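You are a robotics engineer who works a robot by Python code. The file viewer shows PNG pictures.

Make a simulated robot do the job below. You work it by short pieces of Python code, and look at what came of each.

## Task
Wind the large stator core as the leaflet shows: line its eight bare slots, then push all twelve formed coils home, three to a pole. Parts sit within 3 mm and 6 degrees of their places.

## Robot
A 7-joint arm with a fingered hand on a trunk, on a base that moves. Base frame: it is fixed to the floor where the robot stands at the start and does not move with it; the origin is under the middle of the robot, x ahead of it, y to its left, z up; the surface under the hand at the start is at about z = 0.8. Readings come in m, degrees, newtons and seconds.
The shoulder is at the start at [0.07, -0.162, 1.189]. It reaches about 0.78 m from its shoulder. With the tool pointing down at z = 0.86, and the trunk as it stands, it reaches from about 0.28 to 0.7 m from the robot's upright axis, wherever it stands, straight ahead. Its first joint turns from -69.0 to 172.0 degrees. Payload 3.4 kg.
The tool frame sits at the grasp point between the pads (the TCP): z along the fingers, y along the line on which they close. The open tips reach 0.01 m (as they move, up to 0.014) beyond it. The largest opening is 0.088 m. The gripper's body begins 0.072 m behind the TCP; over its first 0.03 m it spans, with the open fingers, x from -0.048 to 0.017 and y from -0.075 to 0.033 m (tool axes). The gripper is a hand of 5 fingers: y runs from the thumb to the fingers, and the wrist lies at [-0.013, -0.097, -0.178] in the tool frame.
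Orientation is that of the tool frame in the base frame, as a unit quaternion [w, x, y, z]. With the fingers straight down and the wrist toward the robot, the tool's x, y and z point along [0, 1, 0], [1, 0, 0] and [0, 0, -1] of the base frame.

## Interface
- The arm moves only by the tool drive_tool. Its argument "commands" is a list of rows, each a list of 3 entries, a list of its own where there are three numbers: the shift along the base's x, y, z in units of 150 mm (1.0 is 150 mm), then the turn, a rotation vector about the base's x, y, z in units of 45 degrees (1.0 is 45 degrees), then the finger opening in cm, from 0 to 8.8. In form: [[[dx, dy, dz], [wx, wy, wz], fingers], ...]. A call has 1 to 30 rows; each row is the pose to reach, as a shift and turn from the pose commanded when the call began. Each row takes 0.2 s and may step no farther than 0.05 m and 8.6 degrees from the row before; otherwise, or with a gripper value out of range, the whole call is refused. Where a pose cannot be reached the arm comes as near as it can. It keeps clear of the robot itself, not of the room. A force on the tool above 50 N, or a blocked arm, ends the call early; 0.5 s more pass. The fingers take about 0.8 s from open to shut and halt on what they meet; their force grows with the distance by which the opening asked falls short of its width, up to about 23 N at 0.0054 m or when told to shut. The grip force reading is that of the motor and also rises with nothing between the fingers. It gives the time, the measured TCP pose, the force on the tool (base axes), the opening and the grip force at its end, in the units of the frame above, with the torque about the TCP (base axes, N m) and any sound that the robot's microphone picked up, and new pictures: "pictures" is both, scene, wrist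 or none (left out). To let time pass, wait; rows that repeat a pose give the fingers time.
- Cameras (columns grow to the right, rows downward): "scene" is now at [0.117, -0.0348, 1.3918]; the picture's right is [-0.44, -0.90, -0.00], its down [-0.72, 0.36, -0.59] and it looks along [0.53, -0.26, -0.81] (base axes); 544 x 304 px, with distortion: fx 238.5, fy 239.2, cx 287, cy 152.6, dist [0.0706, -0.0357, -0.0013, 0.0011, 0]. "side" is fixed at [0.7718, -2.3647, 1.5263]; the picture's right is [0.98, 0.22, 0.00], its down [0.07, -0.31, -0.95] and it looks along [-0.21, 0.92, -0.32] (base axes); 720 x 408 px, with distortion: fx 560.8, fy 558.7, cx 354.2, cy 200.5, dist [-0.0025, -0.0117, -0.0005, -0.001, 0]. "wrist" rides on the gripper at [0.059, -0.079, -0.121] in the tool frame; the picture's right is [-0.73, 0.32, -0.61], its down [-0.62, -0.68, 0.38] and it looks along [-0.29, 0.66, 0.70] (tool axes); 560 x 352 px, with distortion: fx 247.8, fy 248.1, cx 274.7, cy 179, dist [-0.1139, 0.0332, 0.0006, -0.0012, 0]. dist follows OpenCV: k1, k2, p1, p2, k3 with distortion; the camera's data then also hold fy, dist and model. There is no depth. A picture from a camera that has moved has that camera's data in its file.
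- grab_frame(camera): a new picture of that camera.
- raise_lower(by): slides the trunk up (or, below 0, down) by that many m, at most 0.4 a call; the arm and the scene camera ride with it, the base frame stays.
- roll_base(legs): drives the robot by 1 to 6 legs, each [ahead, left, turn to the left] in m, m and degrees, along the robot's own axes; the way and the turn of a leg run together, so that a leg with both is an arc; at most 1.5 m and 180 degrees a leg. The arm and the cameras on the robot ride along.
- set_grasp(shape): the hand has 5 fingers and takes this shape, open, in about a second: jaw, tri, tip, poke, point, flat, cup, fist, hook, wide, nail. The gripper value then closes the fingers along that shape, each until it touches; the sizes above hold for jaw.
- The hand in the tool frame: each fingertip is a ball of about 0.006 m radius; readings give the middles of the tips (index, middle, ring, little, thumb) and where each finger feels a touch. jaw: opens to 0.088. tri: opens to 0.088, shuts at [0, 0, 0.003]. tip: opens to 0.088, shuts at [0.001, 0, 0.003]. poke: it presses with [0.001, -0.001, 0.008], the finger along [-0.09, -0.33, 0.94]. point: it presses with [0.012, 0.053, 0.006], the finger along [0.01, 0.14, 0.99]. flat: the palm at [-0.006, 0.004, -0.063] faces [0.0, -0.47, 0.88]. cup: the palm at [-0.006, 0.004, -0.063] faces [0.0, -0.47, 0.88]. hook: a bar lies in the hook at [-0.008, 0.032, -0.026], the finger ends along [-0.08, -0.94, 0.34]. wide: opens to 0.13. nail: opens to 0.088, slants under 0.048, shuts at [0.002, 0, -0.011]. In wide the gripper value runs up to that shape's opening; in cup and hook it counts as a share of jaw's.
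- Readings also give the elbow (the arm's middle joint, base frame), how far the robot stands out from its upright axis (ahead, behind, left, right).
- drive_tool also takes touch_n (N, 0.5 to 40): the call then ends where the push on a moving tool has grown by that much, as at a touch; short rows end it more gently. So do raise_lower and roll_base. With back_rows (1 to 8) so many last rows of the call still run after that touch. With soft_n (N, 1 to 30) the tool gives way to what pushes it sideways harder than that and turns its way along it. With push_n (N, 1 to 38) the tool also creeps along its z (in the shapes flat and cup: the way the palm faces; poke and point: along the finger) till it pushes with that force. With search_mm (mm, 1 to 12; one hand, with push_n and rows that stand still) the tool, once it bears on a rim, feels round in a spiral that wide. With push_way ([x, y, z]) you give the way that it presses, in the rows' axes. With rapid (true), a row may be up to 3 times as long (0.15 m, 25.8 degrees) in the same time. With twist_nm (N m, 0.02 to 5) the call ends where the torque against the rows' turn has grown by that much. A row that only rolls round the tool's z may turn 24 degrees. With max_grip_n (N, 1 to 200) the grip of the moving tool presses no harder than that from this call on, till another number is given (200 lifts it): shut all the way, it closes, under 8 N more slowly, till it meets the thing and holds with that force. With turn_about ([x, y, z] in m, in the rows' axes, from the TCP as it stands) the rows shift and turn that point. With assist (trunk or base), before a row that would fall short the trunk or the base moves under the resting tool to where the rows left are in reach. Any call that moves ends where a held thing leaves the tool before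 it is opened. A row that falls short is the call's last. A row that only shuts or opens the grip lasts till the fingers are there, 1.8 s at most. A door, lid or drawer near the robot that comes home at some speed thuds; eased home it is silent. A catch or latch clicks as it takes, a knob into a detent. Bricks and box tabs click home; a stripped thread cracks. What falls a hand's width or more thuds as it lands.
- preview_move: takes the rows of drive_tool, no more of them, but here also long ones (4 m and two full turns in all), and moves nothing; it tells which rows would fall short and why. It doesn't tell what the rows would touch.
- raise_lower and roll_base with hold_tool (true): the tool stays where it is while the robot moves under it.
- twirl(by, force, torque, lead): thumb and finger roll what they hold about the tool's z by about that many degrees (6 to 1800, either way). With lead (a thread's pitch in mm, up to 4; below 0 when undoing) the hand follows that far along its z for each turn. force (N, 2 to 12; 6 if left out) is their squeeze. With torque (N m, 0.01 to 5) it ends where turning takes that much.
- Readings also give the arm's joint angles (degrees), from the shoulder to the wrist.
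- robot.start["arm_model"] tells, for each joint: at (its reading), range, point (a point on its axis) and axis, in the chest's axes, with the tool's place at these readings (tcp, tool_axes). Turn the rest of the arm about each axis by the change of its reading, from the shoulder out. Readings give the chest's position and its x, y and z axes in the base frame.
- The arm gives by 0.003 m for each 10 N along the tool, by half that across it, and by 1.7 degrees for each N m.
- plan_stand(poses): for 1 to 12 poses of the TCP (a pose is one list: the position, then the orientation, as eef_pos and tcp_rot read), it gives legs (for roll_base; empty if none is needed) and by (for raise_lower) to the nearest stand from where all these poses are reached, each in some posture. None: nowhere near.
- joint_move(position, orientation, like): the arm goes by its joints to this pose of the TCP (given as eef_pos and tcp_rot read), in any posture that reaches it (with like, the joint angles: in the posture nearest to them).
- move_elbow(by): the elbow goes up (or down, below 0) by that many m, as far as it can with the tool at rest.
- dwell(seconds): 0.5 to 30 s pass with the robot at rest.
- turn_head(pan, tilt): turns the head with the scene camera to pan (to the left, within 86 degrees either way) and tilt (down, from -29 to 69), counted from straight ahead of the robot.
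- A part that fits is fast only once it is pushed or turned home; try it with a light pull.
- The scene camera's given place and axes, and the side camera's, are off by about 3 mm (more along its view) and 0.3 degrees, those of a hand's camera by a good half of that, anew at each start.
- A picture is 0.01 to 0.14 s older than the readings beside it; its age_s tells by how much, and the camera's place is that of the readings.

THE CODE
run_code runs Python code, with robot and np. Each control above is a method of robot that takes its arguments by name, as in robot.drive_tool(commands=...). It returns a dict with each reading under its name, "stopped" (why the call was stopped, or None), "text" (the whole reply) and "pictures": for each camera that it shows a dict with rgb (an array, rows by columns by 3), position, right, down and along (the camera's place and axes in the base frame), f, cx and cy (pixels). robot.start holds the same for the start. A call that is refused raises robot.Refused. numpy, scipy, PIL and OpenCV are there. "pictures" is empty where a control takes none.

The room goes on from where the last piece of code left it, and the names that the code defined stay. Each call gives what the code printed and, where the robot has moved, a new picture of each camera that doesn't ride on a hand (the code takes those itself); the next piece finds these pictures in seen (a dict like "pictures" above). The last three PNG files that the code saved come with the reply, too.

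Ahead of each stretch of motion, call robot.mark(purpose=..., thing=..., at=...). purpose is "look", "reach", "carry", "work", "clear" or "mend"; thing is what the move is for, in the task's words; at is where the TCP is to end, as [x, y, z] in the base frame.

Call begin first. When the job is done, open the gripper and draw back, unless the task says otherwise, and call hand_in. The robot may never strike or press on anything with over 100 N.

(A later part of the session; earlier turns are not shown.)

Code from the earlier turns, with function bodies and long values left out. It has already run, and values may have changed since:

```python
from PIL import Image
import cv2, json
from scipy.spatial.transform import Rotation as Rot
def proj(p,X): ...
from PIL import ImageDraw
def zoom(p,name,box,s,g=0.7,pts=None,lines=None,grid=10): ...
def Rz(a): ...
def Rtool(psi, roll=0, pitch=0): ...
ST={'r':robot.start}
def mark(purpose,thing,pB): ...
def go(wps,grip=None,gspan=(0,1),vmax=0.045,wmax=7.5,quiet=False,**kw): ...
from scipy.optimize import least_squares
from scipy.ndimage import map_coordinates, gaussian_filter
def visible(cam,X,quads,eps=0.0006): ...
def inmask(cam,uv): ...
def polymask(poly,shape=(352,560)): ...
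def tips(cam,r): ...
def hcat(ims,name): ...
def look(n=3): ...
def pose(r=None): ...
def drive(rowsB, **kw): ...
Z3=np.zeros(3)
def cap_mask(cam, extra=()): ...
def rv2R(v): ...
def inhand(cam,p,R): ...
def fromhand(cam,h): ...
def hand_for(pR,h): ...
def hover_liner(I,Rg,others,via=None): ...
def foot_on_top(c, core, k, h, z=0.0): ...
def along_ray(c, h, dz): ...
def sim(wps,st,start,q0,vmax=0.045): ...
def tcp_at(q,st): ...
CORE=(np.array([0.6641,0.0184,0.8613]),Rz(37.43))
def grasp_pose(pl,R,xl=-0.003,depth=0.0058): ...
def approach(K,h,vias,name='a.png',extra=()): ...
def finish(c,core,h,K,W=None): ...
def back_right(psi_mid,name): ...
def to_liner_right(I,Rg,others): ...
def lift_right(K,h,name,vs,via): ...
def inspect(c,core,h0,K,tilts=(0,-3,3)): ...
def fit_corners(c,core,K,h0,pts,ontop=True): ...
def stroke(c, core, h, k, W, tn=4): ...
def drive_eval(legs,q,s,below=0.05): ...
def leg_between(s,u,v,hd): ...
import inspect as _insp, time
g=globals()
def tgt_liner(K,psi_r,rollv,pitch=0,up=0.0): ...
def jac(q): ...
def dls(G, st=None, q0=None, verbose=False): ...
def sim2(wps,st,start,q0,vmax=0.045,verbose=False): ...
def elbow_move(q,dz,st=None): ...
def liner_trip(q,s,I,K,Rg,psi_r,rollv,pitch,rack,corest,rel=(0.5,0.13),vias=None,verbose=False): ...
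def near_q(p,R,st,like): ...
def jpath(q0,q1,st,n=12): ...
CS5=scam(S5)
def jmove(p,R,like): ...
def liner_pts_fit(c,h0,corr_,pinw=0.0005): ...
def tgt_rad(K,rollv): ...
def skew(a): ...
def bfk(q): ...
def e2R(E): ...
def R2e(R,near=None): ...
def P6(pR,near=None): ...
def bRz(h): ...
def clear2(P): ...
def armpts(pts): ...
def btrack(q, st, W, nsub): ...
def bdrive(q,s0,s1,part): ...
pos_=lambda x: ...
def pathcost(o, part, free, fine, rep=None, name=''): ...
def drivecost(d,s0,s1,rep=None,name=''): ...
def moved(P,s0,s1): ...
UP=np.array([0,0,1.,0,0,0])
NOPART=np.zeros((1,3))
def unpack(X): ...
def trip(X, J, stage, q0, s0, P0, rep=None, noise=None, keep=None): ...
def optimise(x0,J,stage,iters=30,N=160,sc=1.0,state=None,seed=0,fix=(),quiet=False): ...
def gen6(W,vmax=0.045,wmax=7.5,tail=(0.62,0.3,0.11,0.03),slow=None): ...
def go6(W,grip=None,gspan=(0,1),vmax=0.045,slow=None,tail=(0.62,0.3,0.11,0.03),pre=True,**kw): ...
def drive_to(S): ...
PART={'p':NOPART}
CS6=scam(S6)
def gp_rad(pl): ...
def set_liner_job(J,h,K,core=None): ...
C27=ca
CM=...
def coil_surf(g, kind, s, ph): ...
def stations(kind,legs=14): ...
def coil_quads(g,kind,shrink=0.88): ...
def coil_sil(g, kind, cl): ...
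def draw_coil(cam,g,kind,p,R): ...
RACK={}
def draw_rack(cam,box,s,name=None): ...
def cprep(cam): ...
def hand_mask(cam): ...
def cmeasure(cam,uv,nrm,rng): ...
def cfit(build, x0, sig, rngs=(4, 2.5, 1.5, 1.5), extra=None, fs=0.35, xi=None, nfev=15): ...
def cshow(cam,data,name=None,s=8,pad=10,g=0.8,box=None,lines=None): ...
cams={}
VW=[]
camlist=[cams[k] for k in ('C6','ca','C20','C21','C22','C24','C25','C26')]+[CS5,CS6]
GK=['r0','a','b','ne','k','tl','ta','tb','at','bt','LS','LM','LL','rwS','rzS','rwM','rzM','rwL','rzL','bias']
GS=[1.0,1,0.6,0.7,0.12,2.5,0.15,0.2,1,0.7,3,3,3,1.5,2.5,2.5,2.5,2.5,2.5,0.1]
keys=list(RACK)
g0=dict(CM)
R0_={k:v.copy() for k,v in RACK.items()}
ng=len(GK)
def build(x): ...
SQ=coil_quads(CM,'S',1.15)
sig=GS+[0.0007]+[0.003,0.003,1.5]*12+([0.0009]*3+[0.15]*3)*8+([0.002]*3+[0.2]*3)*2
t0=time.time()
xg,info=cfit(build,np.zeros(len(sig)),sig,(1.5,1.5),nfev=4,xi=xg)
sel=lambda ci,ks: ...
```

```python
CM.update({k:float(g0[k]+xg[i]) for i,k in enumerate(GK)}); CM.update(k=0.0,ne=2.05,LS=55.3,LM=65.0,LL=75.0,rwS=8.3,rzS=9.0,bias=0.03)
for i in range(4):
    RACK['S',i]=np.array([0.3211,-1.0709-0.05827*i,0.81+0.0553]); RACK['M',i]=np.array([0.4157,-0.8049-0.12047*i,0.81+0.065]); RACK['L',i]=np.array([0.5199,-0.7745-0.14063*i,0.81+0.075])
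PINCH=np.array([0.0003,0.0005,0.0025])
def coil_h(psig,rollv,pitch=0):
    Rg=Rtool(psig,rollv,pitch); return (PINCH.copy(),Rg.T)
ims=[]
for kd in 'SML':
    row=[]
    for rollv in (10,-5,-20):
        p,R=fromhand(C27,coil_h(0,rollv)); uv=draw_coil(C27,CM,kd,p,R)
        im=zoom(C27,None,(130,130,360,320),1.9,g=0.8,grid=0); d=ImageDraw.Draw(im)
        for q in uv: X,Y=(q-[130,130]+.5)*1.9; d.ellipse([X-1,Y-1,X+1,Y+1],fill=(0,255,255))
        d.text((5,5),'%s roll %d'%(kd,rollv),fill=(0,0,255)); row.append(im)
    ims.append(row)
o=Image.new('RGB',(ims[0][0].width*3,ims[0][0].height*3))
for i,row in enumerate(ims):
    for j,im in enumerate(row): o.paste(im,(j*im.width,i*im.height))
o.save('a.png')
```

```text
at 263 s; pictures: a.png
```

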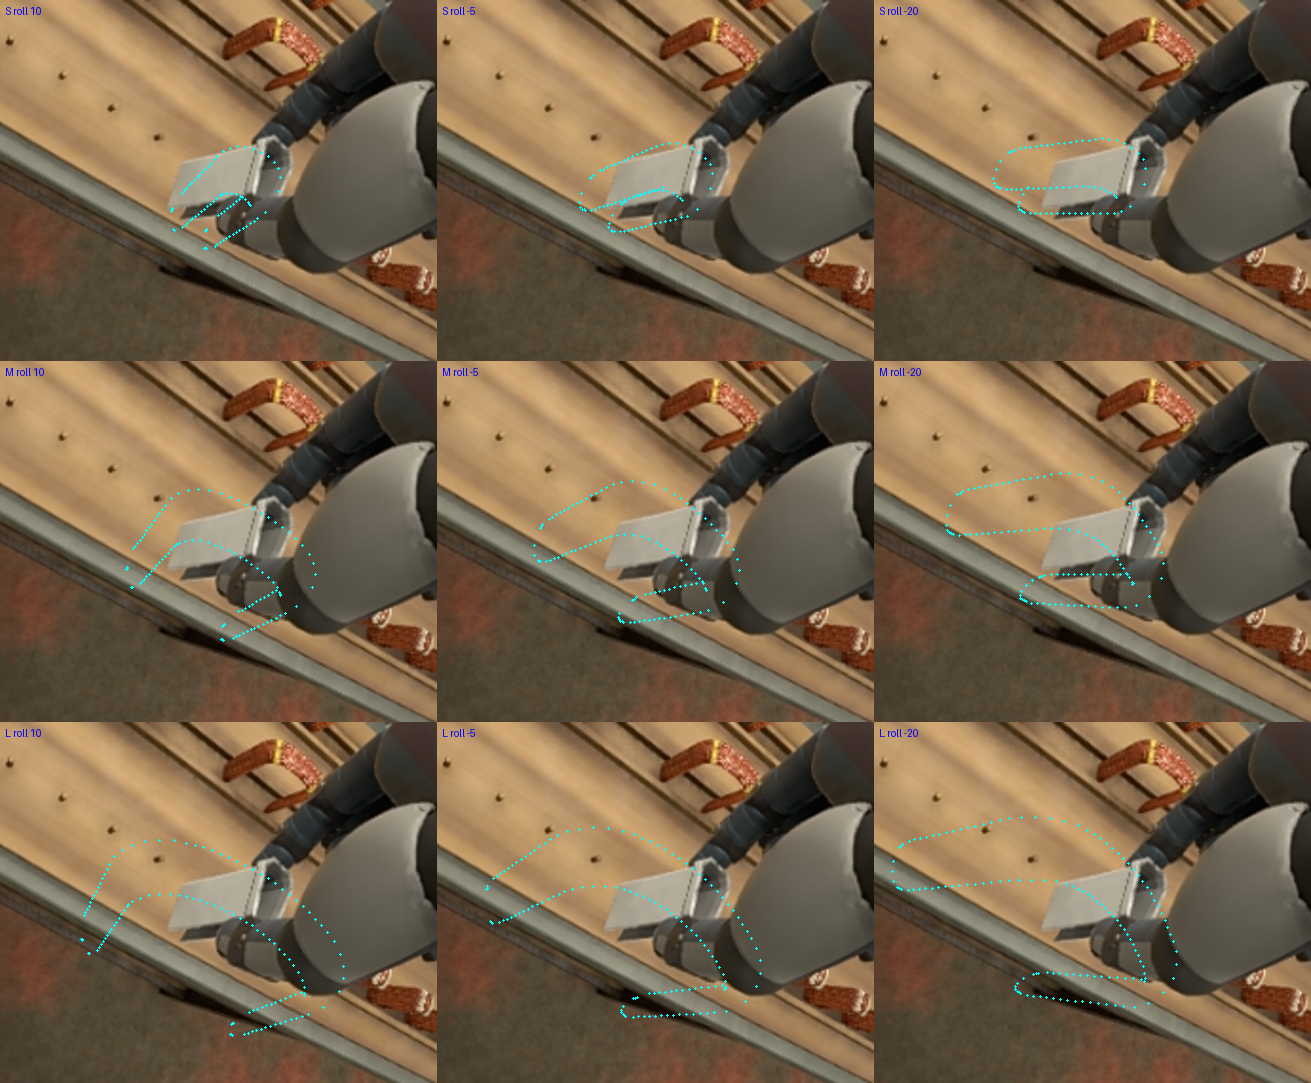

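```python
POLE={'A':37.5,'B':-52.5,'C':127.5,'D':-142.5}
STACK=40.0
def coil_target(kind,pole,core=None,up=0.0):
    p,R=core or CORE; Rk=R@Rz(POLE[pole]-37.5)
    return p+Rk@np.array([CM['r0'],0,CM['L'+kind]-STACK])/1000+R[:,2]*up,Rk
def coil_feet(kind): return np.array([coil_surf(CM,kind,np.array(sg*4.),np.array(np.pi/2))*.5+coil_surf(CM,kind,np.array(sg*4.),np.array(-np.pi/2))*.5 for sg in (1,-1)])/1000
def coil_job(kind,i,pole,psig,rollv,psic=None,h=None,pitch=0):
    h0=coil_h(psig,rollv,pitch); G=P6(hand_for((RACK[kind,i],np.eye(3)),h0),psig); h=h or h0
    psic=psig+POLE[pole] if psic is None else psic
    F=coil_feet(kind); pp=np.vstack([F,F*[1,1,0.1]])
    return dict(kind=kind,i=i,pole=pole,psig=psig,roll=rollv,psic=psic,h0=h0,G=G,Tp=P6(hand_for(coil_target(kind,pole,up=0.055),h),psic),Tq=P6(hand_for(coil_target(kind,pole,up=0.0),h),psic),part=pp@h[1].T+h[0],pre=UP*0.02,lift=0.045,liftfree=1.75)
XA=np.r_[[0.58,0.0,0.96,15,-15,6],[0.431,-0.25,0.99,0,-12,20],[-0.16,-0.68,33],[0.42,-0.28,1.02,-5,-6,10],[-0.035,0.18,34],[0.55,0.01,1.0,15,-8,0]]
PL={}
t0=time.time()
J=coil_job('S',0,'A',0,-14); PL['SA']=optimise(XA,J,0,iters=20,N=140,sc=0.7)
J=coil_job('S',0,'B',0,-8); x=XA.copy(); x[21:24]=[-0.035,0.22,34]; x[24:]=[0.55,0.02,1.0,-30,-8,0]; PL['SB']=optimise(x,J,0,iters=20,N=140,sc=0.7)
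print(time.time()-t0)
```

```text
cost 63.3
out       rows 9 m 16 fine 0 rate 14 ac 0.081 hc 0.044/0.017 err 0.0007 q [56, 123, -74, 128, 75, -58, 35]
drive     to [-0.119 -0.654 27.18   1.21 ] clr 0.044 umax -0.044 tin 0.118
reach     rows 4 m 17 fine 23 rate 13 ac 0.156 hc 0.071/0.102 err 0.0008 q [84, 120, -124, 108, 28, -28, 54]
lift      rows 4 m 12 fine 0 rate 13 ac 0.162 hc 0.076/0.108 err 0.0008 q [58, 129, -76, 132, 75, -52, 42]
drive     to [-0.047  0.166 38.549  1.21 ] clr 0.045 umax -0.047 tin 0.117
approach  rows 9 m 14 fine 26 rate 14 ac 0.085 hc 0.035/0.017 err 0.0009 q [53, 65, -65, 51, 81, -35, -18]
{'V1': [0.582, -0.018, 0.969, 15.142, -11.603, 9.77], 'C1': [0.452, -0.266, 1.011, 13.136, -11.282, 17.215], 'S1': [-0.119, -0.654, 27.18], 'C2': [0.408, -0.312, 1.022, -1.35, -5.809, 11.707], 'S2': [-0.047, 0.166, 38.549], 'V2': [0.543, 0.001, 1.016, 23.825, -1.859, 5.93]}
cost 71.5
out       rows 9 m 15 fine 0 rate 17 ac 0.081 hc 0.059/0.017 err 0.0009 q [51, 121, -73, 129, 76, -56, 50]
drive     to [-0.192 -0.715 38.225  1.21 ] clr 0.049 umax -0.044 tin 0.117
reach     rows 5 m 16 fine 25 rate 13 ac 0.157 hc 0.068/0.105 err 0.0010 q [79, 119, -122, 102, 34, -23, 62]
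lift      rows 5 m 11 fine 0 rate 13 ac 0.162 hc 0.106/0.110 err 0.0012 q [54, 133, -72, 133, 84, -63, 70]
drive     to [-0.03   0.226 55.103  1.21 ] clr 0.043 umax -0.030 tin 0.129
approach  rows 9 m 13 fine 17 rate 17 ac 0.067 hc 0.040/0.030 err 0.0012 q [43, 84, -82, 42, 74, -55, 79]
{'V1': [0.564, 0.018, 0.95, 15.516, -8.898, 4.89], 'C1': [0.444, -0.241, 0.995, 2.477, -5.318, 18.895], 'S1': [-0.192, -0.715, 38.225], 'C2': [0.416, -0.242, 1.034, -23.357, -2.887, 20.698], 'S2': [-0.03, 0.226, 55.103], 'V2': [0.599, -0.024, 1.006, -32.23, -7.584, 6.494]}
42.766297340393066
at 263 s; pictures: none, as the robot has not moved
```

```python
t0=time.time()
print('C1 small'); J=coil_job('S',0,'C',0,-22); x=XA.copy(); x[21:24]=[-0.04,0.05,55]; x[24:]=[0.55,0.05,1.0,70,-15,0]; PL['SC1']=optimise(x,J,0,iters=28,N=140,sc=1.0)
print('D1 small'); J=coil_job('S',0,'D',180,-20); x=np.r_[[0.58,0.12,0.97,50,-12,5],[0.44,0.22,1.0,110,-15,10],[-0.1,-1.35,55],[0.42,0.22,1.02,110,-15,5],[-0.035,0.16,52],[0.52,0.15,1.0,60,-15,0]]; PL['SD1']=optimise(x,J,0,iters=28,N=140,sc=1.0)
print(time.time()-t0)
```

```text
C1 small
cost 76.2
out       rows 9 m 15 fine 0 rate 12 ac 0.081 hc 0.056/0.017 err 0.0010 q [58, 121, -76, 129, 78, -51, 33]
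drive     to [-0.23  -0.58  20.634  1.21 ] clr 0.043 umax -0.044 tin 0.118
reach     rows 7 m 19 fine 50 rate 12 ac 0.152 hc 0.067/0.097 err 0.0009 q [52, 91, -93, 75, 47, -21, 41]
lift      rows 8 m 15 fine 0 rate 11 ac 0.156 hc 0.153/0.102 err 0.0014 q [57, 129, -72, 129, 105, -47, -28]
drive     to [-0.048  0.022 54.562  1.21 ] clr 0.042 umax -0.048 tin 0.165
approach  rows 9 m 13 fine 15 rate 15 ac 0.025 hc 0.054/0.063 err 0.0006 q [52, 76, -78, 49, 147, -64, -132]
{'V1': [0.626, -0.011, 0.978, 13.43, -14.468, 5.62], 'C1': [0.452, -0.225, 0.997, 17.511, -3.338, 15.51], 'S1': [-0.23, -0.58, 20.634], 'C2': [0.366, -0.316, 1.036, 47.0, -7.031, 13.722], 'S2': [-0.048, 0.022, 54.562], 'V2': [0.572, 0.013, 1.012, 107.482, -14.077, 10.761]}
D1 small
cost 88.4
out       rows 16 m 24 fine 0 rate 10 ac 0.081 hc 0.075/0.017 err 0.0011 q [54, 94, -68, 120, 115, -52, -77]
drive     to [-0.051 -1.027 48.882  1.21 ] clr 0.047 umax -0.044 tin 0.118
reach     rows 7 m 19 fine 23 rate 12 ac 0.153 hc 0.063/0.098 err 0.0012 q [46, 98, -91, 116, 126, -55, -148]
lift      rows 7 m 20 fine 0 rate 14 ac 0.162 hc 0.063/0.108 err 0.0016 q [60, 76, -71, 118, 111, -50, -69]
drive     to [-0.087  0.039 10.992  1.21 ] clr 0.063 umax -0.051 tin 0.123
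approach  rows 10 m 27 fine 30 rate 14 ac 0.041 hc 0.052/0.063 err 0.0008 q [67, 30, -78, 59, 48, -44, 8]
{'V1': [0.566, 0.142, 0.956, 69.733, -12.364, 2.17], 'C1': [0.456, -0.048, 0.973, 119.836, -12.244, 2.56], 'S1': [-0.051, -1.027, 48.882], 'C2': [0.409, 0.179, 0.977, 139.835, -14.826, -5.949], 'S2': [-0.087, 0.039, 10.992], 'V2': [0.496, 0.0, 0.993, 68.705, -16.2, -5.044]}
56.5622615814209
at 263 s; pictures: none, as the robot has not moved
```

```python
t0=time.time()
print('C2 small'); J=coil_job('S',0,'C',-180,8); x=np.r_[[0.56,0.02,0.97,-30,-5,5],[0.40,-0.33,1.0,-100,5,10],[-0.1,-0.62,25],[0.40,-0.33,1.02,-100,5,5],[-0.035,0.28,35],[0.52,0.05,1.0,-70,5,0]]; PL['SC2']=optimise(x,J,0,iters=28,N=140,sc=1.0)
print('D2 small'); J=coil_job('S',0,'D',0,10); x=XA.copy(); x[21:24]=[-0.035,0.33,35]; x[24:]=[0.52,0.03,1.0,-80,10,0]; PL['SD2']=optimise(x,J,0,iters=28,N=140,sc=1.0)
print(time.time()-t0)
```

```text
C2 small
cost 96.1
out       rows 21 m 16 fine 0 rate 15 ac 0.081 hc 0.037/0.017 err 0.0020 q [50, 131, -90, 105, 132, -60, 116]
drive     to [-0.035 -0.559 41.561  1.21 ] clr 0.069 umax -0.035 tin 0.118
reach     rows 12 m 13 fine 16 rate 13 ac 0.154 hc 0.067/0.101 err 0.0023 q [29, 99, -121, 59, 143, -63, 153]
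lift      rows 10 m 13 fine 0 rate 10 ac 0.148 hc 0.065/0.108 err 0.0011 q [19, 134, -76, 116, 101, -61, 140]
drive     to [-0.05   0.316 44.961  1.21 ] clr 0.062 umax -0.034 tin 0.109
approach  rows 10 m 14 fine 32 rate 8 ac 0.107 hc 0.053/0.098 err 0.0011 q [2, 95, -44, 81, 53, -49, 119]
{'V1': [0.462, 0.012, 0.925, -26.933, 6.482, 28.778], 'C1': [0.407, -0.322, 0.998, -124.989, -13.622, 50.004], 'S1': [-0.035, -0.559, 41.561], 'C2': [0.407, -0.347, 1.009, -113.149, -5.558, 6.73], 'S2': [-0.05, 0.316, 44.961], 'V2': [0.583, 0.01, 1.0, -64.969, 7.942, -6.408]}
D2 small
cost 139.1
out       rows 15 m 18 fine 0 rate 12 ac 0.081 hc 0.036/0.017 err 0.0016 q [50, 129, -86, 123, 76, -47, 33]
drive     to [-0.257 -0.731 47.408  1.21 ] clr 0.060 umax -0.044 tin 0.109
reach     rows 6 m 18 fine 20 rate 11 ac 0.153 hc 0.062/0.099 err 0.0019 q [98, 125, -127, 76, 115, -24, -15]
lift      rows 7 m 13 fine 0 rate 21 ac 0.158 hc 0.151/0.104 err 0.0024 q [29, 134, -63, 130, 109, -58, 62]
drive     to [-0.027  0.184 74.435  1.21 ] clr 0.049 umax -0.027 tin 0.135
approach  rows 24 m 4 fine 5 rate 14 ac 0.025 hc 0.059/0.055 err 0.0011 q [5, 91, -91, 37, 141, -76, 149]
{'V1': [0.57, 0.076, 0.971, 55.945, -7.956, 6.682], 'C1': [0.402, -0.332, 0.967, 6.247, -10.832, 24.453], 'S1': [-0.257, -0.731, 47.408], 'C2': [0.4, -0.156, 1.027, -15.758, -7.784, 40.605], 'S2': [-0.027, 0.184, 74.435], 'V2': [0.503, 0.117, 1.033, -88.077, -11.388, 7.224]}
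60.38896441459656
at 263 s; pictures: none, as the robot has not moved
```

```python
t0=time.time()
for kd,i,rollv in (('L',2,-20),('M',2,-20)):
    print('D1',kd); J=coil_job(kd,i,'D',180,rollv); x=PL['SD1'][0].copy(); x[12:15]=[-0.04,RACK[kd,i][1]-0.12,55]; x[17]=1.03; PL[kd+'D1']=optimise(x,J,0,iters=28,N=140,sc=1.0)
print(time.time()-t0)
```

```text
D1 L
cost 133.1
out       rows 15 m 20 fine 0 rate 10 ac 0.081 hc 0.041/0.017 err 0.0013 q [43, 91, -55, 100, 136, -61, -93]
drive     to [-0.027 -1.21  79.709  1.21 ] clr 0.062 umax -0.027 tin 0.107
reach     rows 6 m 4 fine 6 rate 13 ac 0.080 hc 0.054/0.118 err 0.0011 q [38, 96, -85, 69, 156, -73, -164]
lift      rows 5 m 4 fine 0 rate 16 ac 0.076 hc 0.045/0.125 err 0.0008 q [39, 98, -50, 96, 140, -65, -89]
drive     to [-0.089  0.09  12.577  1.21 ] clr 0.063 umax -0.027 tin 0.097
approach  rows 11 m 17 fine 23 rate 15 ac 0.048 hc 0.037/0.037 err 0.0011 q [59, 37, -60, 65, 46, -50, -4]
{'V1': [0.643, 0.119, 0.962, 55.02, -2.326, -4.271], 'C1': [0.511, -0.063, 0.997, 114.912, -10.963, -8.873], 'S1': [-0.027, -1.21, 79.709], 'C2': [0.443, 0.294, 1.025, 152.249, -5.909, -7.275], 'S2': [-0.089, 0.09, 12.577], 'V2': [0.428, -0.045, 1.026, 67.491, -0.656, -8.445]}
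D1 M
cost 90.0
out       rows 16 m 22 fine 0 rate 11 ac 0.081 hc 0.072/0.017 err 0.0010 q [54, 98, -66, 109, 130, -59, -93]
drive     to [-0.032 -1.127 65.465  1.21 ] clr 0.057 umax -0.032 tin 0.115
reach     rows 5 m 16 fine 20 rate 13 ac 0.107 hc 0.063/0.108 err 0.0005 q [49, 98, -90, 102, 138, -58, -149]
lift      rows 6 m 17 fine 0 rate 15 ac 0.118 hc 0.041/0.116 err 0.0013 q [61, 80, -64, 108, 114, -58, -61]
drive     to [-0.095  0.048 17.648  1.21 ] clr 0.060 umax -0.032 tin 0.111
approach  rows 9 m 24 fine 28 rate 12 ac 0.042 hc 0.052/0.052 err 0.0007 q [65, 41, -75, 65, 48, -46, 9]
{'V1': [0.565, 0.106, 0.955, 68.724, -9.79, 1.251], 'C1': [0.486, -0.085, 1.0, 119.542, -13.338, -1.537], 'S1': [-0.032, -1.127, 65.465], 'C2': [0.418, 0.283, 1.007, 141.396, -9.056, -4.279], 'S2': [-0.095, 0.048, 17.648], 'V2': [0.536, -0.005, 1.011, 62.729, -14.31, -1.996]}
58.6215705871582
at 263 s; pictures: none, as the robot has not moved
```

```python
J=coil_job('S',0,'A',0,-14); x,kp,cst=optimise(PL['SA'][0],J,0,iters=10,N=140,sc=0.3)
PART['p']=NOPART
mark('clear','slot liner 8',kp['out'][-1,:3])
r=go6(kp['out'])
x,kp,cst=optimise(x,J,1,iters=6,N=140,sc=0.2,quiet=True)
mark('reach','small coil 1',J['G'][:3])
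r=drive_to(unpack(x)['S1'])
x,kp,cst=optimise(x,J,2,iters=6,N=140,sc=0.3)
C30=look(5); zoom(C30,'a.png',(0,0,560,352),2.2,g=0.8,grid=50)
```

```text
cost 62.8
out       rows 9 m 15 fine 0 rate 14 ac 0.081 hc 0.046/0.017 err 0.0007 q [56, 124, -75, 129, 73, -56, 36]
drive     to [-0.11  -0.637 25.992  1.21 ] clr 0.042 umax -0.044 tin 0.118
reach     rows 4 m 16 fine 23 rate 13 ac 0.156 hc 0.071/0.102 err 0.0008 q [84, 121, -124, 106, 31, -26, 50]
lift      rows 5 m 14 fine 0 rate 13 ac 0.161 hc 0.078/0.107 err 0.0009 q [58, 129, -75, 130, 78, -51, 42]
drive     to [-0.045  0.158 38.24   1.21 ] clr 0.042 umax -0.044 tin 0.121
approach  rows 9 m 15 fine 28 rate 14 ac 0.083 hc 0.036/0.017 err 0.0010 q [53, 65, -64, 53, 78, -36, -15]
{'V1': [0.58, -0.012, 0.966, 18.239, -12.319, 10.494], 'C1': [0.454, -0.265, 1.011, 13.621, -11.423, 15.647], 'S1': [-0.11, -0.637, 25.992], 'C2': [0.406, -0.321, 1.028, -3.864, -4.03, 11.484], 'S2': [-0.045, 0.158, 38.24], 'V2': [0.543, -0.009, 1.014, 20.205, -2.22, 5.372]}
model {'n': 12, 'm': 15, 'step': 12, 'ac': np.float64(0.076), 'hc': np.float64(0.017), 'err': np.float64(0.0), 'q': [56, 124, -74, 129, 73, -56, 36]}
preview: every row is in reach
t 266.1 stop None | p [ 0.4084 -0.0786  1.0106] psi 10.2 z [-0.219 -0.247 -0.944] | F [0.2 0.3 0.1] | w 0.0309 gf 0.1 | q [60, 124, -76, 130, 72, -59, 36] | st [-0.044  0.186 34.02   1.209]
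drive clr 0.045 umax -0.044 tin 0.117
t 270.5 stop None | p [ 0.311  -0.9625  1.0102] psi 1.3 z [-0.254 -0.211 -0.944] | F [0.1 0.4 0. ] | w 0.0309 gf 0.0 | q [60, 124, -76, 130, 72, -59, 36] | st [-0.096 -0.631 25.135  1.21 ]
landed off [ 0.005 -0.002  0.307]
cost 38.0
reach     rows 4 m 16 fine 22 rate 13 ac 0.156 hc 0.071/0.102 err 0.0010 q [87, 123, -125, 107, 33, -26, 45]
lift      rows 5 m 13 fine 0 rate 13 ac 0.162 hc 0.075/0.108 err 0.0008 q [61, 132, -79, 131, 78, -48, 41]
drive     to [-0.041  0.156 38.93   1.21 ] clr 0.042 umax -0.037 tin 0.125
approach  rows 9 m 15 fine 30 rate 13 ac 0.081 hc 0.035/0.017 err 0.0009 q [55, 67, -70, 55, 79, -34, -12]
{'V1': [0.58, -0.012, 0.966, 18.239, -12.319, 10.494], 'C1': [0.454, -0.265, 1.011, 13.621, -11.423, 15.647], 'S1': [-0.101, -0.63, 24.828], 'C2': [0.391, -0.332, 1.024, -6.61, -1.449, 10.221], 'S2': [-0.041, 0.156, 38.93], 'V2': [0.545, -0.012, 1.003, 21.412, -1.362, 5.267]}
at 271 s; pictures: scene, side, a.png
```

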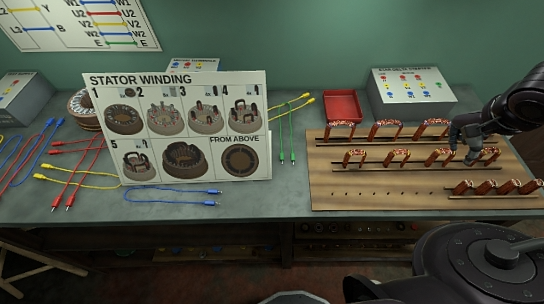

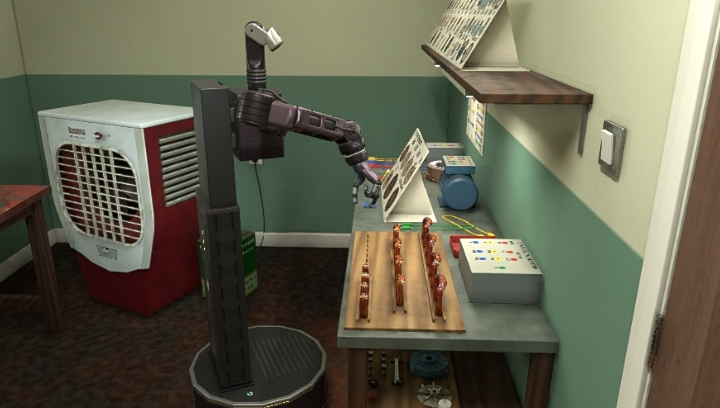

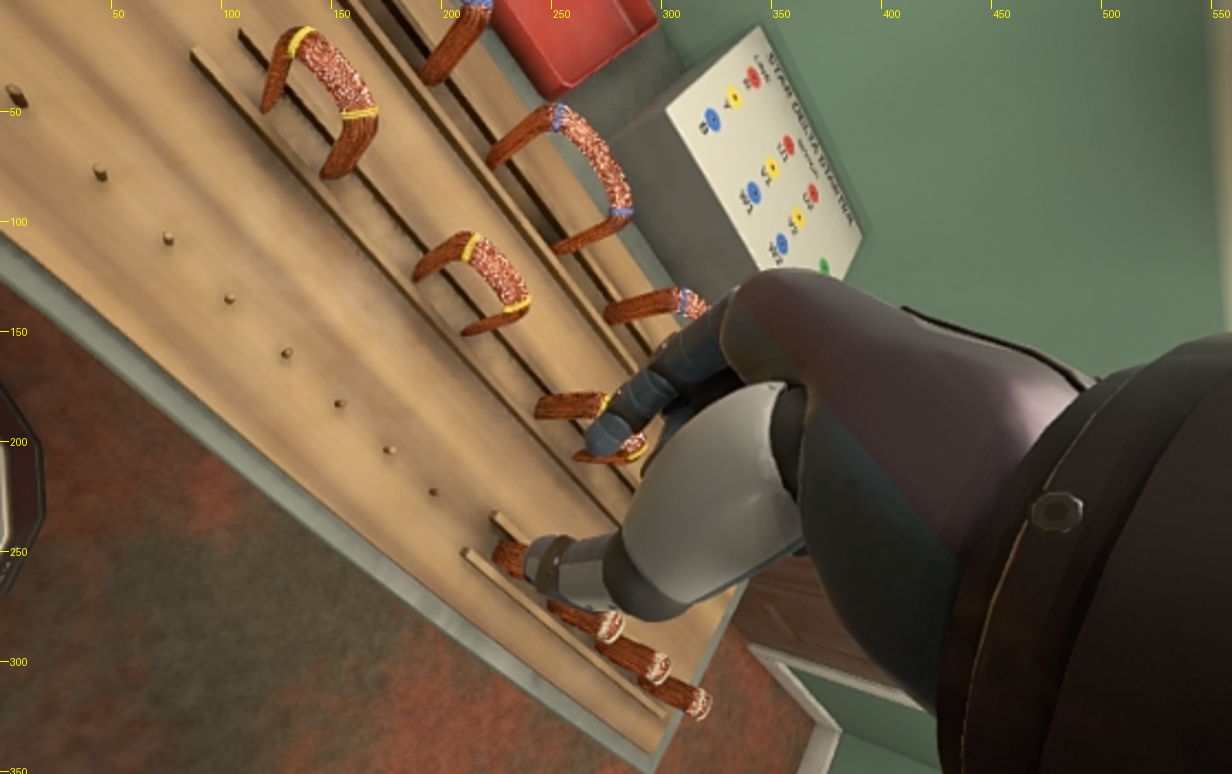

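```python
def fit_rack_coil(cam,key,others=(),name=None,rngs=(4,2.5,1.5,1.5)):
    cam['mask']=hand_mask(cam); ks=[key]+list(others)
    def build(x): return [(cam,CM,k[0],RACK[k]+x[:3]+(np.r_[x[4:6],0] if k==key else 0),Rz(x[3] if k==key else 0),(SQ+RACK[key]+x[:3]) if (k!=key and key[0]=='S') else None) for k in ks]
    x,info=cfit(build,np.zeros(6),[.0015,.0015,.001,1.5,.0005,.0005],rngs)
    print('coil',key,'n',info['n'],'rms %.2f'%info['rms'],'d mm',(x[:3]*1000).round(2),(x[4:]*1000).round(2),'yaw %.1f'%x[3],'sd',(info['sd'][:3]*1000).round(2))
    if name: cshow(cam,info['data'],name)
    return RACK[key]+x[:3]+np.r_[x[4:6],0],Rz(x[3])
W=kp['reach'].copy(); W[-1,2]+=0.02
r=go6(W)
C31=look(6); pc=fit_rack_coil(C31,('S',0),[('S',1),('S',2),('M',1)],'a.png')
print('to go',((hand_for(pc,J['h0'])[0]-pose()[0])*1000).round(1),ST['r']['fingertips'])
zoom(C31,'b.png',(0,0,560,352),2.2,g=0.8,grid=50)
```

```text
model {'n': 8, 'm': 16, 'step': 9, 'ac': np.float64(0.171), 'hc': np.float64(0.093), 'err': np.float64(0.0), 'q': [81, 124, -119, 109, 36, -26, 44]}
preview: every row is in reach
t 272.5 stop None | p [ 0.3208 -1.0713  0.8885] psi 0.2 z [ 0.004 -0.243 -0.97 ] | F [ 1.2  0.3 -0.1] | w 0.0309 gf 0.0 | q [80, 124, -118, 110, 36, -26, 44] | st [-0.097 -0.631 25.13   1.209]
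coil ('S', 0) n 170 rms 0.29 d mm [ 0.47  0.37 -0.57] [-0.07 -0.18] yaw 1.7 sd [0.1  0.08 0.22]
to go [  0.2   0.9 -21.3] [[-0.0008, 0.0207, 0.0029], [-0.0073, -0.0024, -0.0394], [-0.0213, -0.0058, -0.0469], [-0.0294, -0.0073, -0.0523], [0.0004, -0.0217, 0.003]]
at 273 s; pictures: scene, side, a.png, b.png
```

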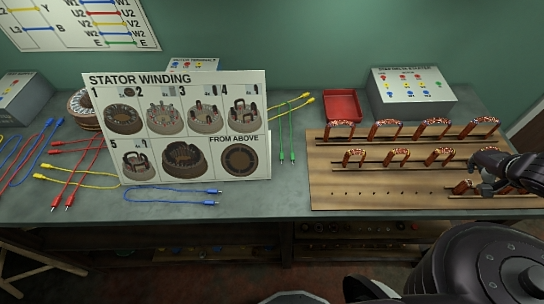

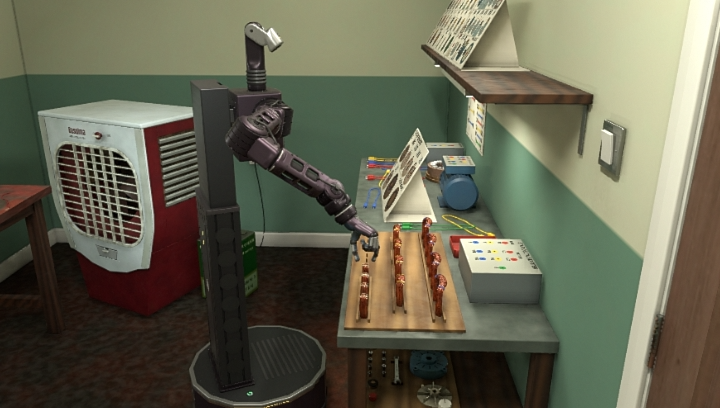

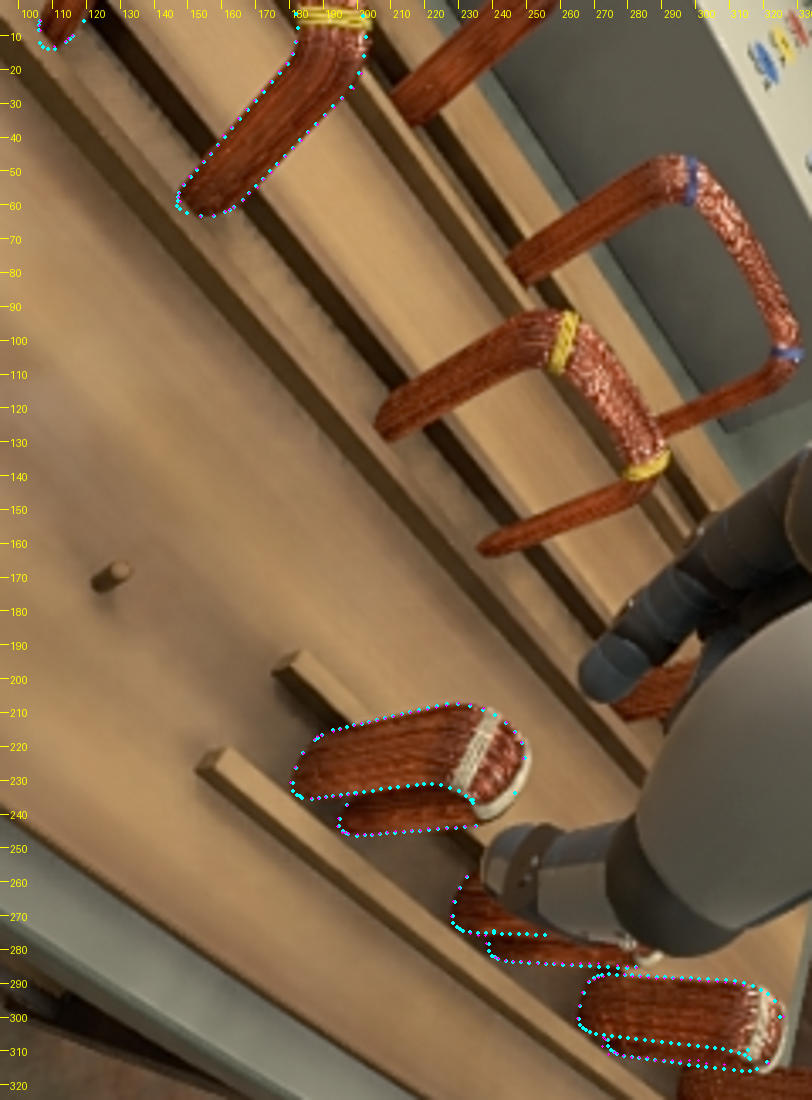

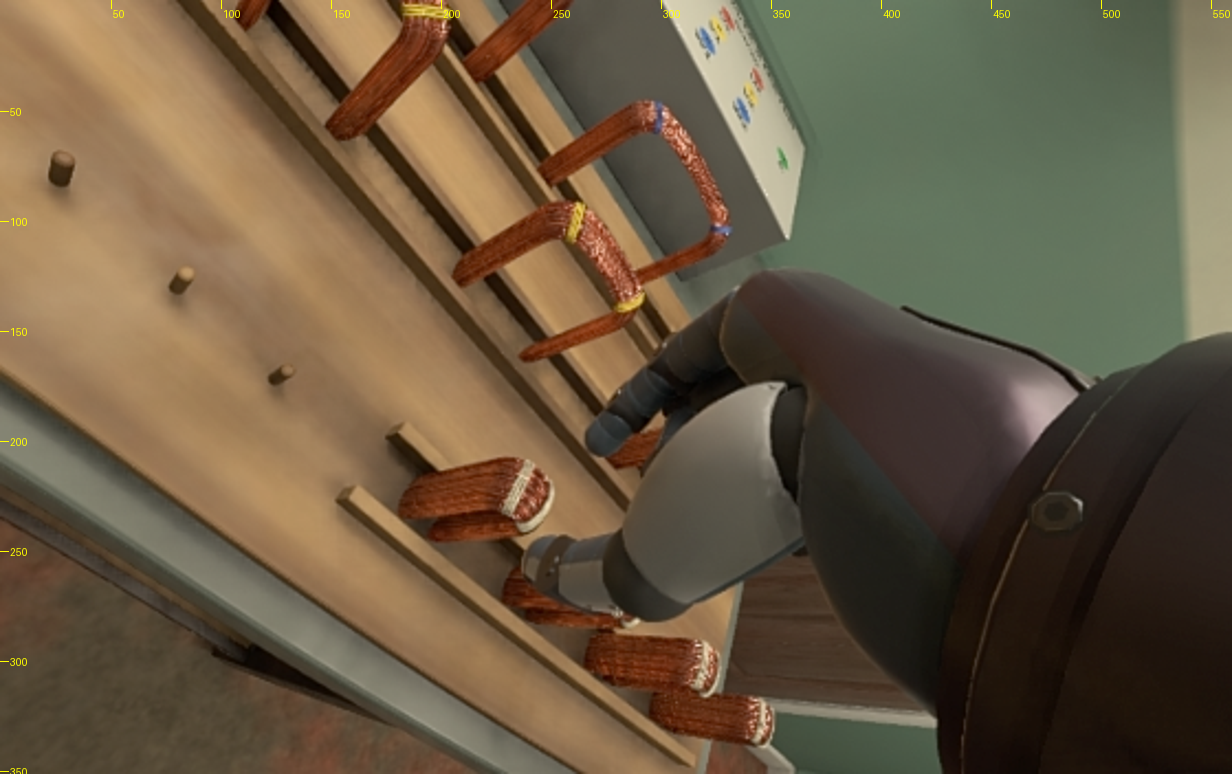

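```python
gp=hand_for(pc,J['h0'])[0]-[0,0,0.0004]; Rg=Rtool(J['psig'],J['roll'])
go([(gp+[0,0,0.011],Rg),(gp,Rg)],vmax=0.012)
C32=look(6); pc=fit_rack_coil(C32,('S',0),[('S',2),('M',2),('L',2)],'a.png')
d=hand_for(pc,J['h0'])[0]-[0,0,0.0004]-pose()[0]; print('left',(d*1000).round(1))
zoom(C32,'b.png',(180,170,320,290),8,g=0.8,grid=10)
```

```text
t 273.7 stop None | p [ 0.3213 -1.0713  0.8662] psi -0.3 z [-0.006 -0.241 -0.97 ] | F [ 0.2 -0.2  0.7] | w 0.0309 gf 0.0 | q [85, 123, -124, 108, 32, -26, 47] | st [-0.097 -0.631 25.13   1.209]
coil ('S', 0) n 310 rms 0.24 d mm [ 0.45 -0.33  0.09] [-0.07 -0.21] yaw 2.0 sd [0.12 0.06 0.1 ]
left [-0.3  0.1  1.3]
at 274 s; pictures: scene, side, a.png, b.png
```

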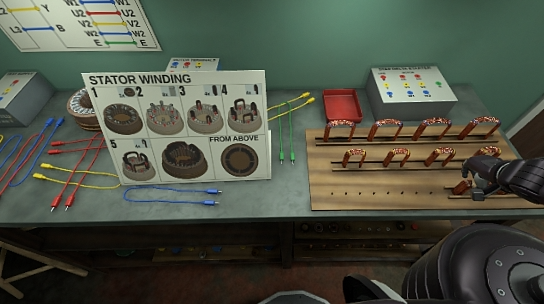

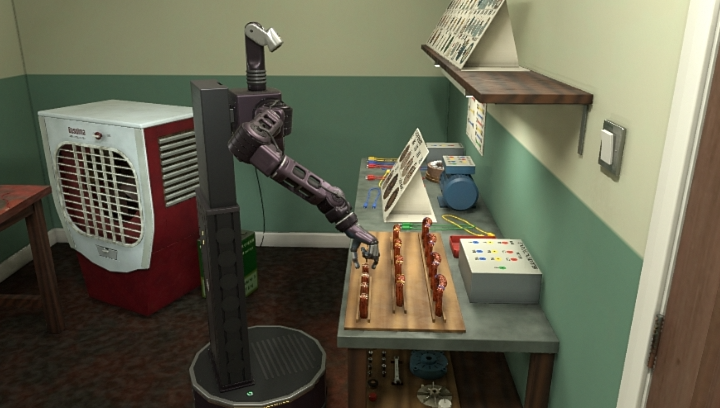

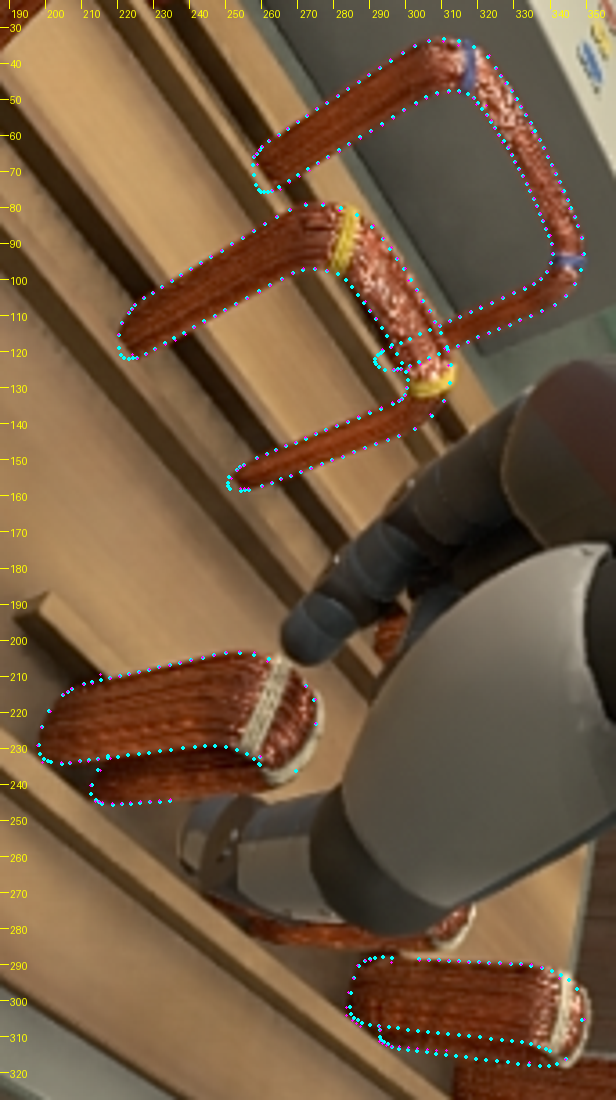

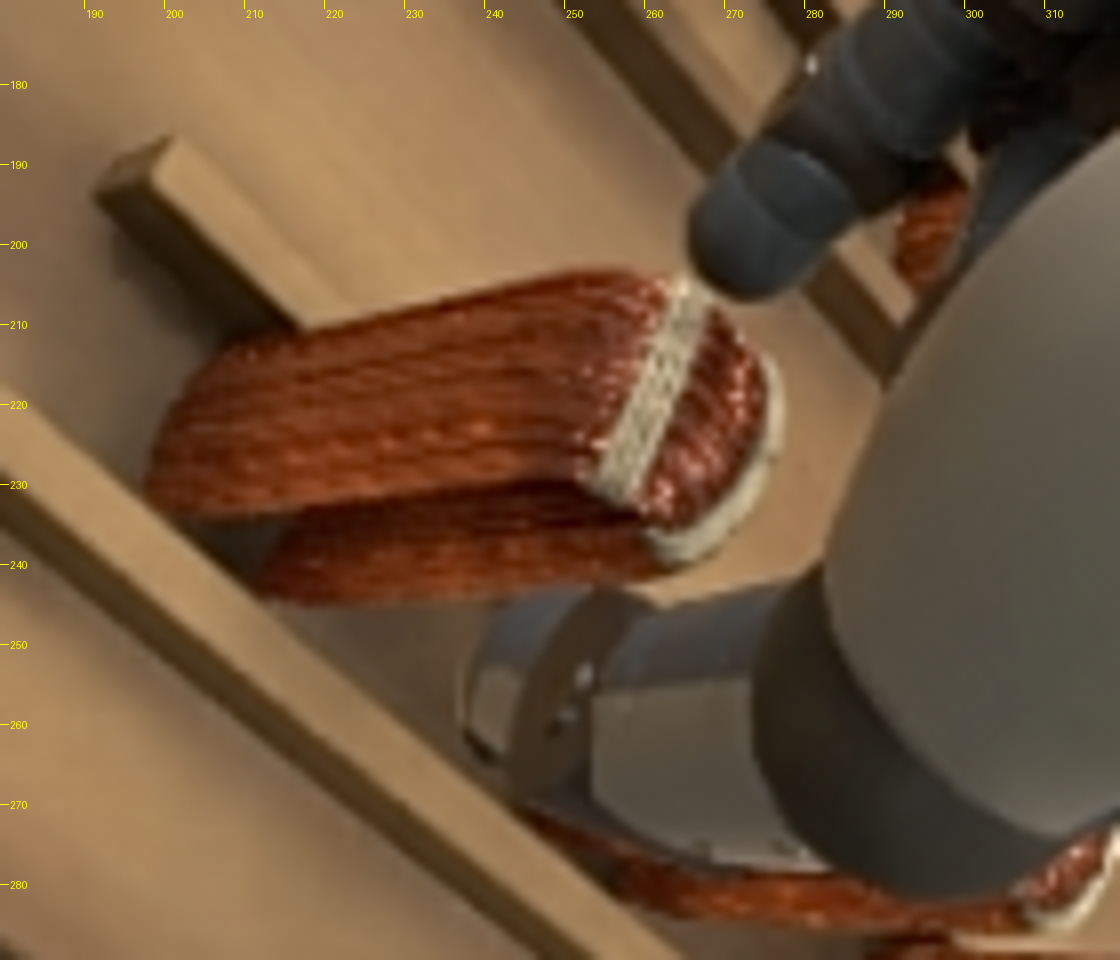

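```python
def fit_held(cams,kind,h0,name=None,pin=0.0008,rngs=(4,2.5,1.5,1.2),sig=(0.002,3),occ=None,quiet=False,gm=None):
    gm=gm or CM
    for c in cams: c['mask']=hand_mask2(c)
    mid=np.mean([np.array(c['r']['fingertips'])[[0,4]].mean(0) for c in cams],0)
    H=lambda x:(h0[0]+x[:3],rv2R(x[3:])@h0[1])
    def build(x): return [(c,gm,kind,*fromhand(c,H(x)),occ) for c in cams]
    ex=(lambda x:[(H(x)[1].T@(mid-H(x)[0]))[0]/pin]) if pin else None
    x,info=cfit(build,np.zeros(6),[sig[0]]*3+[sig[1]]*3,rngs,extra=ex); h=H(x)
    if not quiet: print('held n',info['n'],'rms %.2f'%info['rms'],'arch in tool',(h[0]*1000).round(2),'tips in coil',(h[1].T@(mid-h[0])*1000).round(1),'moved',(x[:3]*1000).round(1),(h0[1].T@x[3:]).round(1),'sd',(info['sd'][:3]*1000).round(2),info['sd'][3:].round(2))
    if name: cshow(cams[-1],info['data'][-1:],name,s=10)
    HINFO['i']=info
    return h
HINFO={}
def hand_mask2(cam): return cv2.dilate(cap_mask(cam).astype(np.uint8),np.ones((3,3),np.uint8))>0
dd=d*[1,1,0.8]
r=drive([(dd,Z3,2.6),(dd,Z3,0.0),(dd,Z3,0.0)],max_grip_n=9)
C33=look(6); print(r['fingertips'])
h0=inhand(C32,pc[0]-dd,pc[1]); h=fit_held([C33],'S',h0,'a.png')
print('in rack',fromhand(C33,h)[0]-pc[0],Rot.from_matrix(fromhand(C33,h)[1]).as_rotvec(degrees=True).round(1))
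```

```text
t 275.6 stop None | p [ 0.3211 -1.0698  0.8663] psi -0.2 z [-0.007 -0.241 -0.97 ] | F [ 0.3  0.  -0.1] | w 0.01 gf 4.2 | q [85, 123, -124, 108, 32, -26, 47] | st [-0.097 -0.631 25.13   1.209]
    {'mean force': [-0.41, 0.05, -0.07], 'touch': [[0.0012, 0.0103, -0.0065], None, None, None, [0.0012, -0.0067, -0.0044]]}
[[0.0013, 0.0096, 0.0034], [-0.0063, -0.0036, -0.0465], [-0.0205, -0.0063, -0.0519], [-0.0301, -0.0071, -0.0552], [-0.0001, -0.0091, 0.0007]]
held n 44 rms 0.13 arch in tool [ 0.34  0.83 -1.52] tips in coil [-1.   0.  -3.5] moved [ 0.2  0.3 -3.4] [-9.5 -5.4  2.6] sd [0.59 0.68 1.29] [0.9  0.87 0.69]
in rack [0.0004 0.0024 0.0023] [-9.4 -5.5  4.6]
at 276 s; pictures: scene, side, a.png
```

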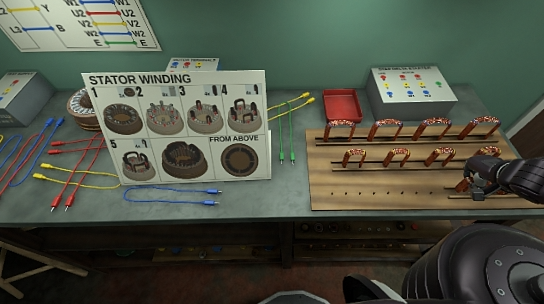

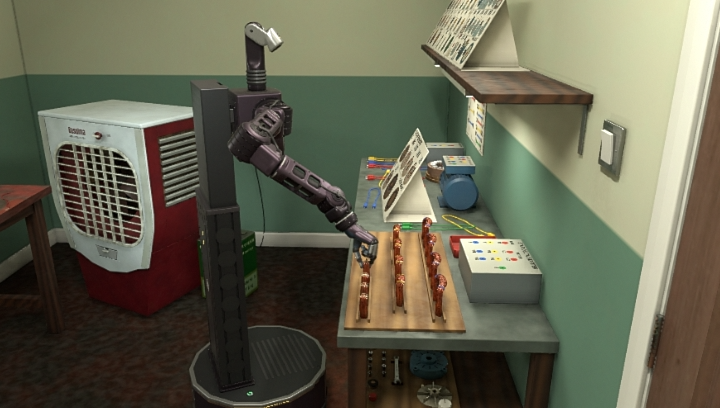

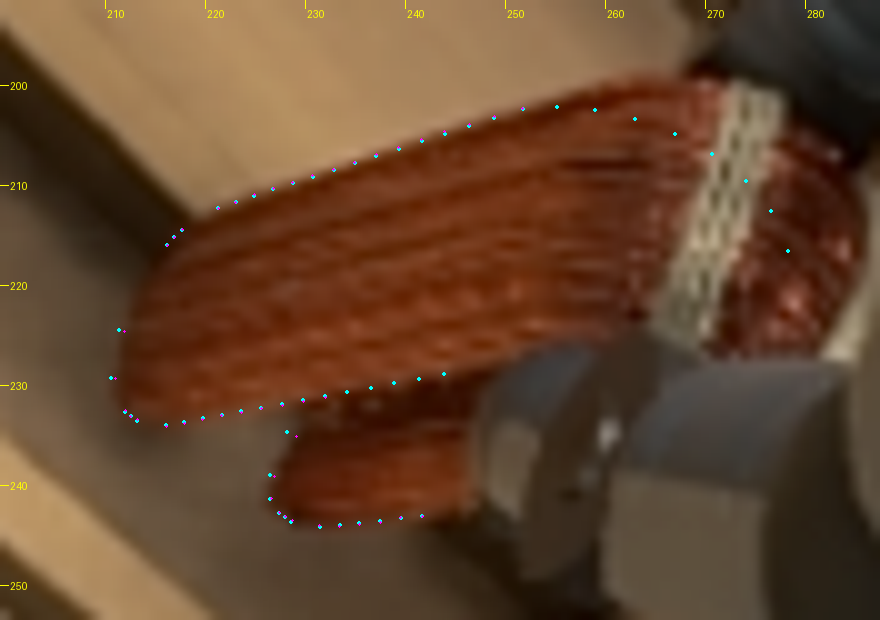

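```python
def fit_held_multi(cams,kind,h0,shifts,name=None,**kw):
    best=None
    for sft in shifts:
        hh=(h0[0]+h0[1]@np.array(sft[:3])/1000,h0[1]@rv2R(sft[3:] if len(sft)>3 else Z3))
        h=fit_held(cams,kind,hh,None,quiet=True,**kw); i=HINFO['i']; sc=i['w']*(1-1.5*i['rms'])
        if best is None or sc>best[0]: best=(sc,h)
    return fit_held(cams,kind,best[1],name,**{**kw,'rngs':(1.5,1.2)})
h=fit_held_multi([C33],'S',h0,[(0,0,z,a,0,0) for z in (6,9,12) for a in (0,-5)],'a.png',pin=0.0015)
print('in rack',fromhand(C33,h)[0]-pc[0],Rot.from_matrix(fromhand(C33,h)[1]).as_rotvec(degrees=True).round(1))
zoom(C33,'b.png',(180,150,340,290),7,g=0.6,grid=10)
```

```text
held n 47 rms 0.18 arch in tool [-1.8   2.55 -6.04] tips in coil [-2.5  1.4 -8.3] moved [ 0.1 -0.1 -0.1] [-0.1 -0.1  0.1] sd [0.47 0.8  0.92] [0.57 0.46 0.74]
in rack [0.0022 0.0014 0.0071] [-5.7 -1.4  4.8]
at 276 s; pictures: a.png, b.png
```

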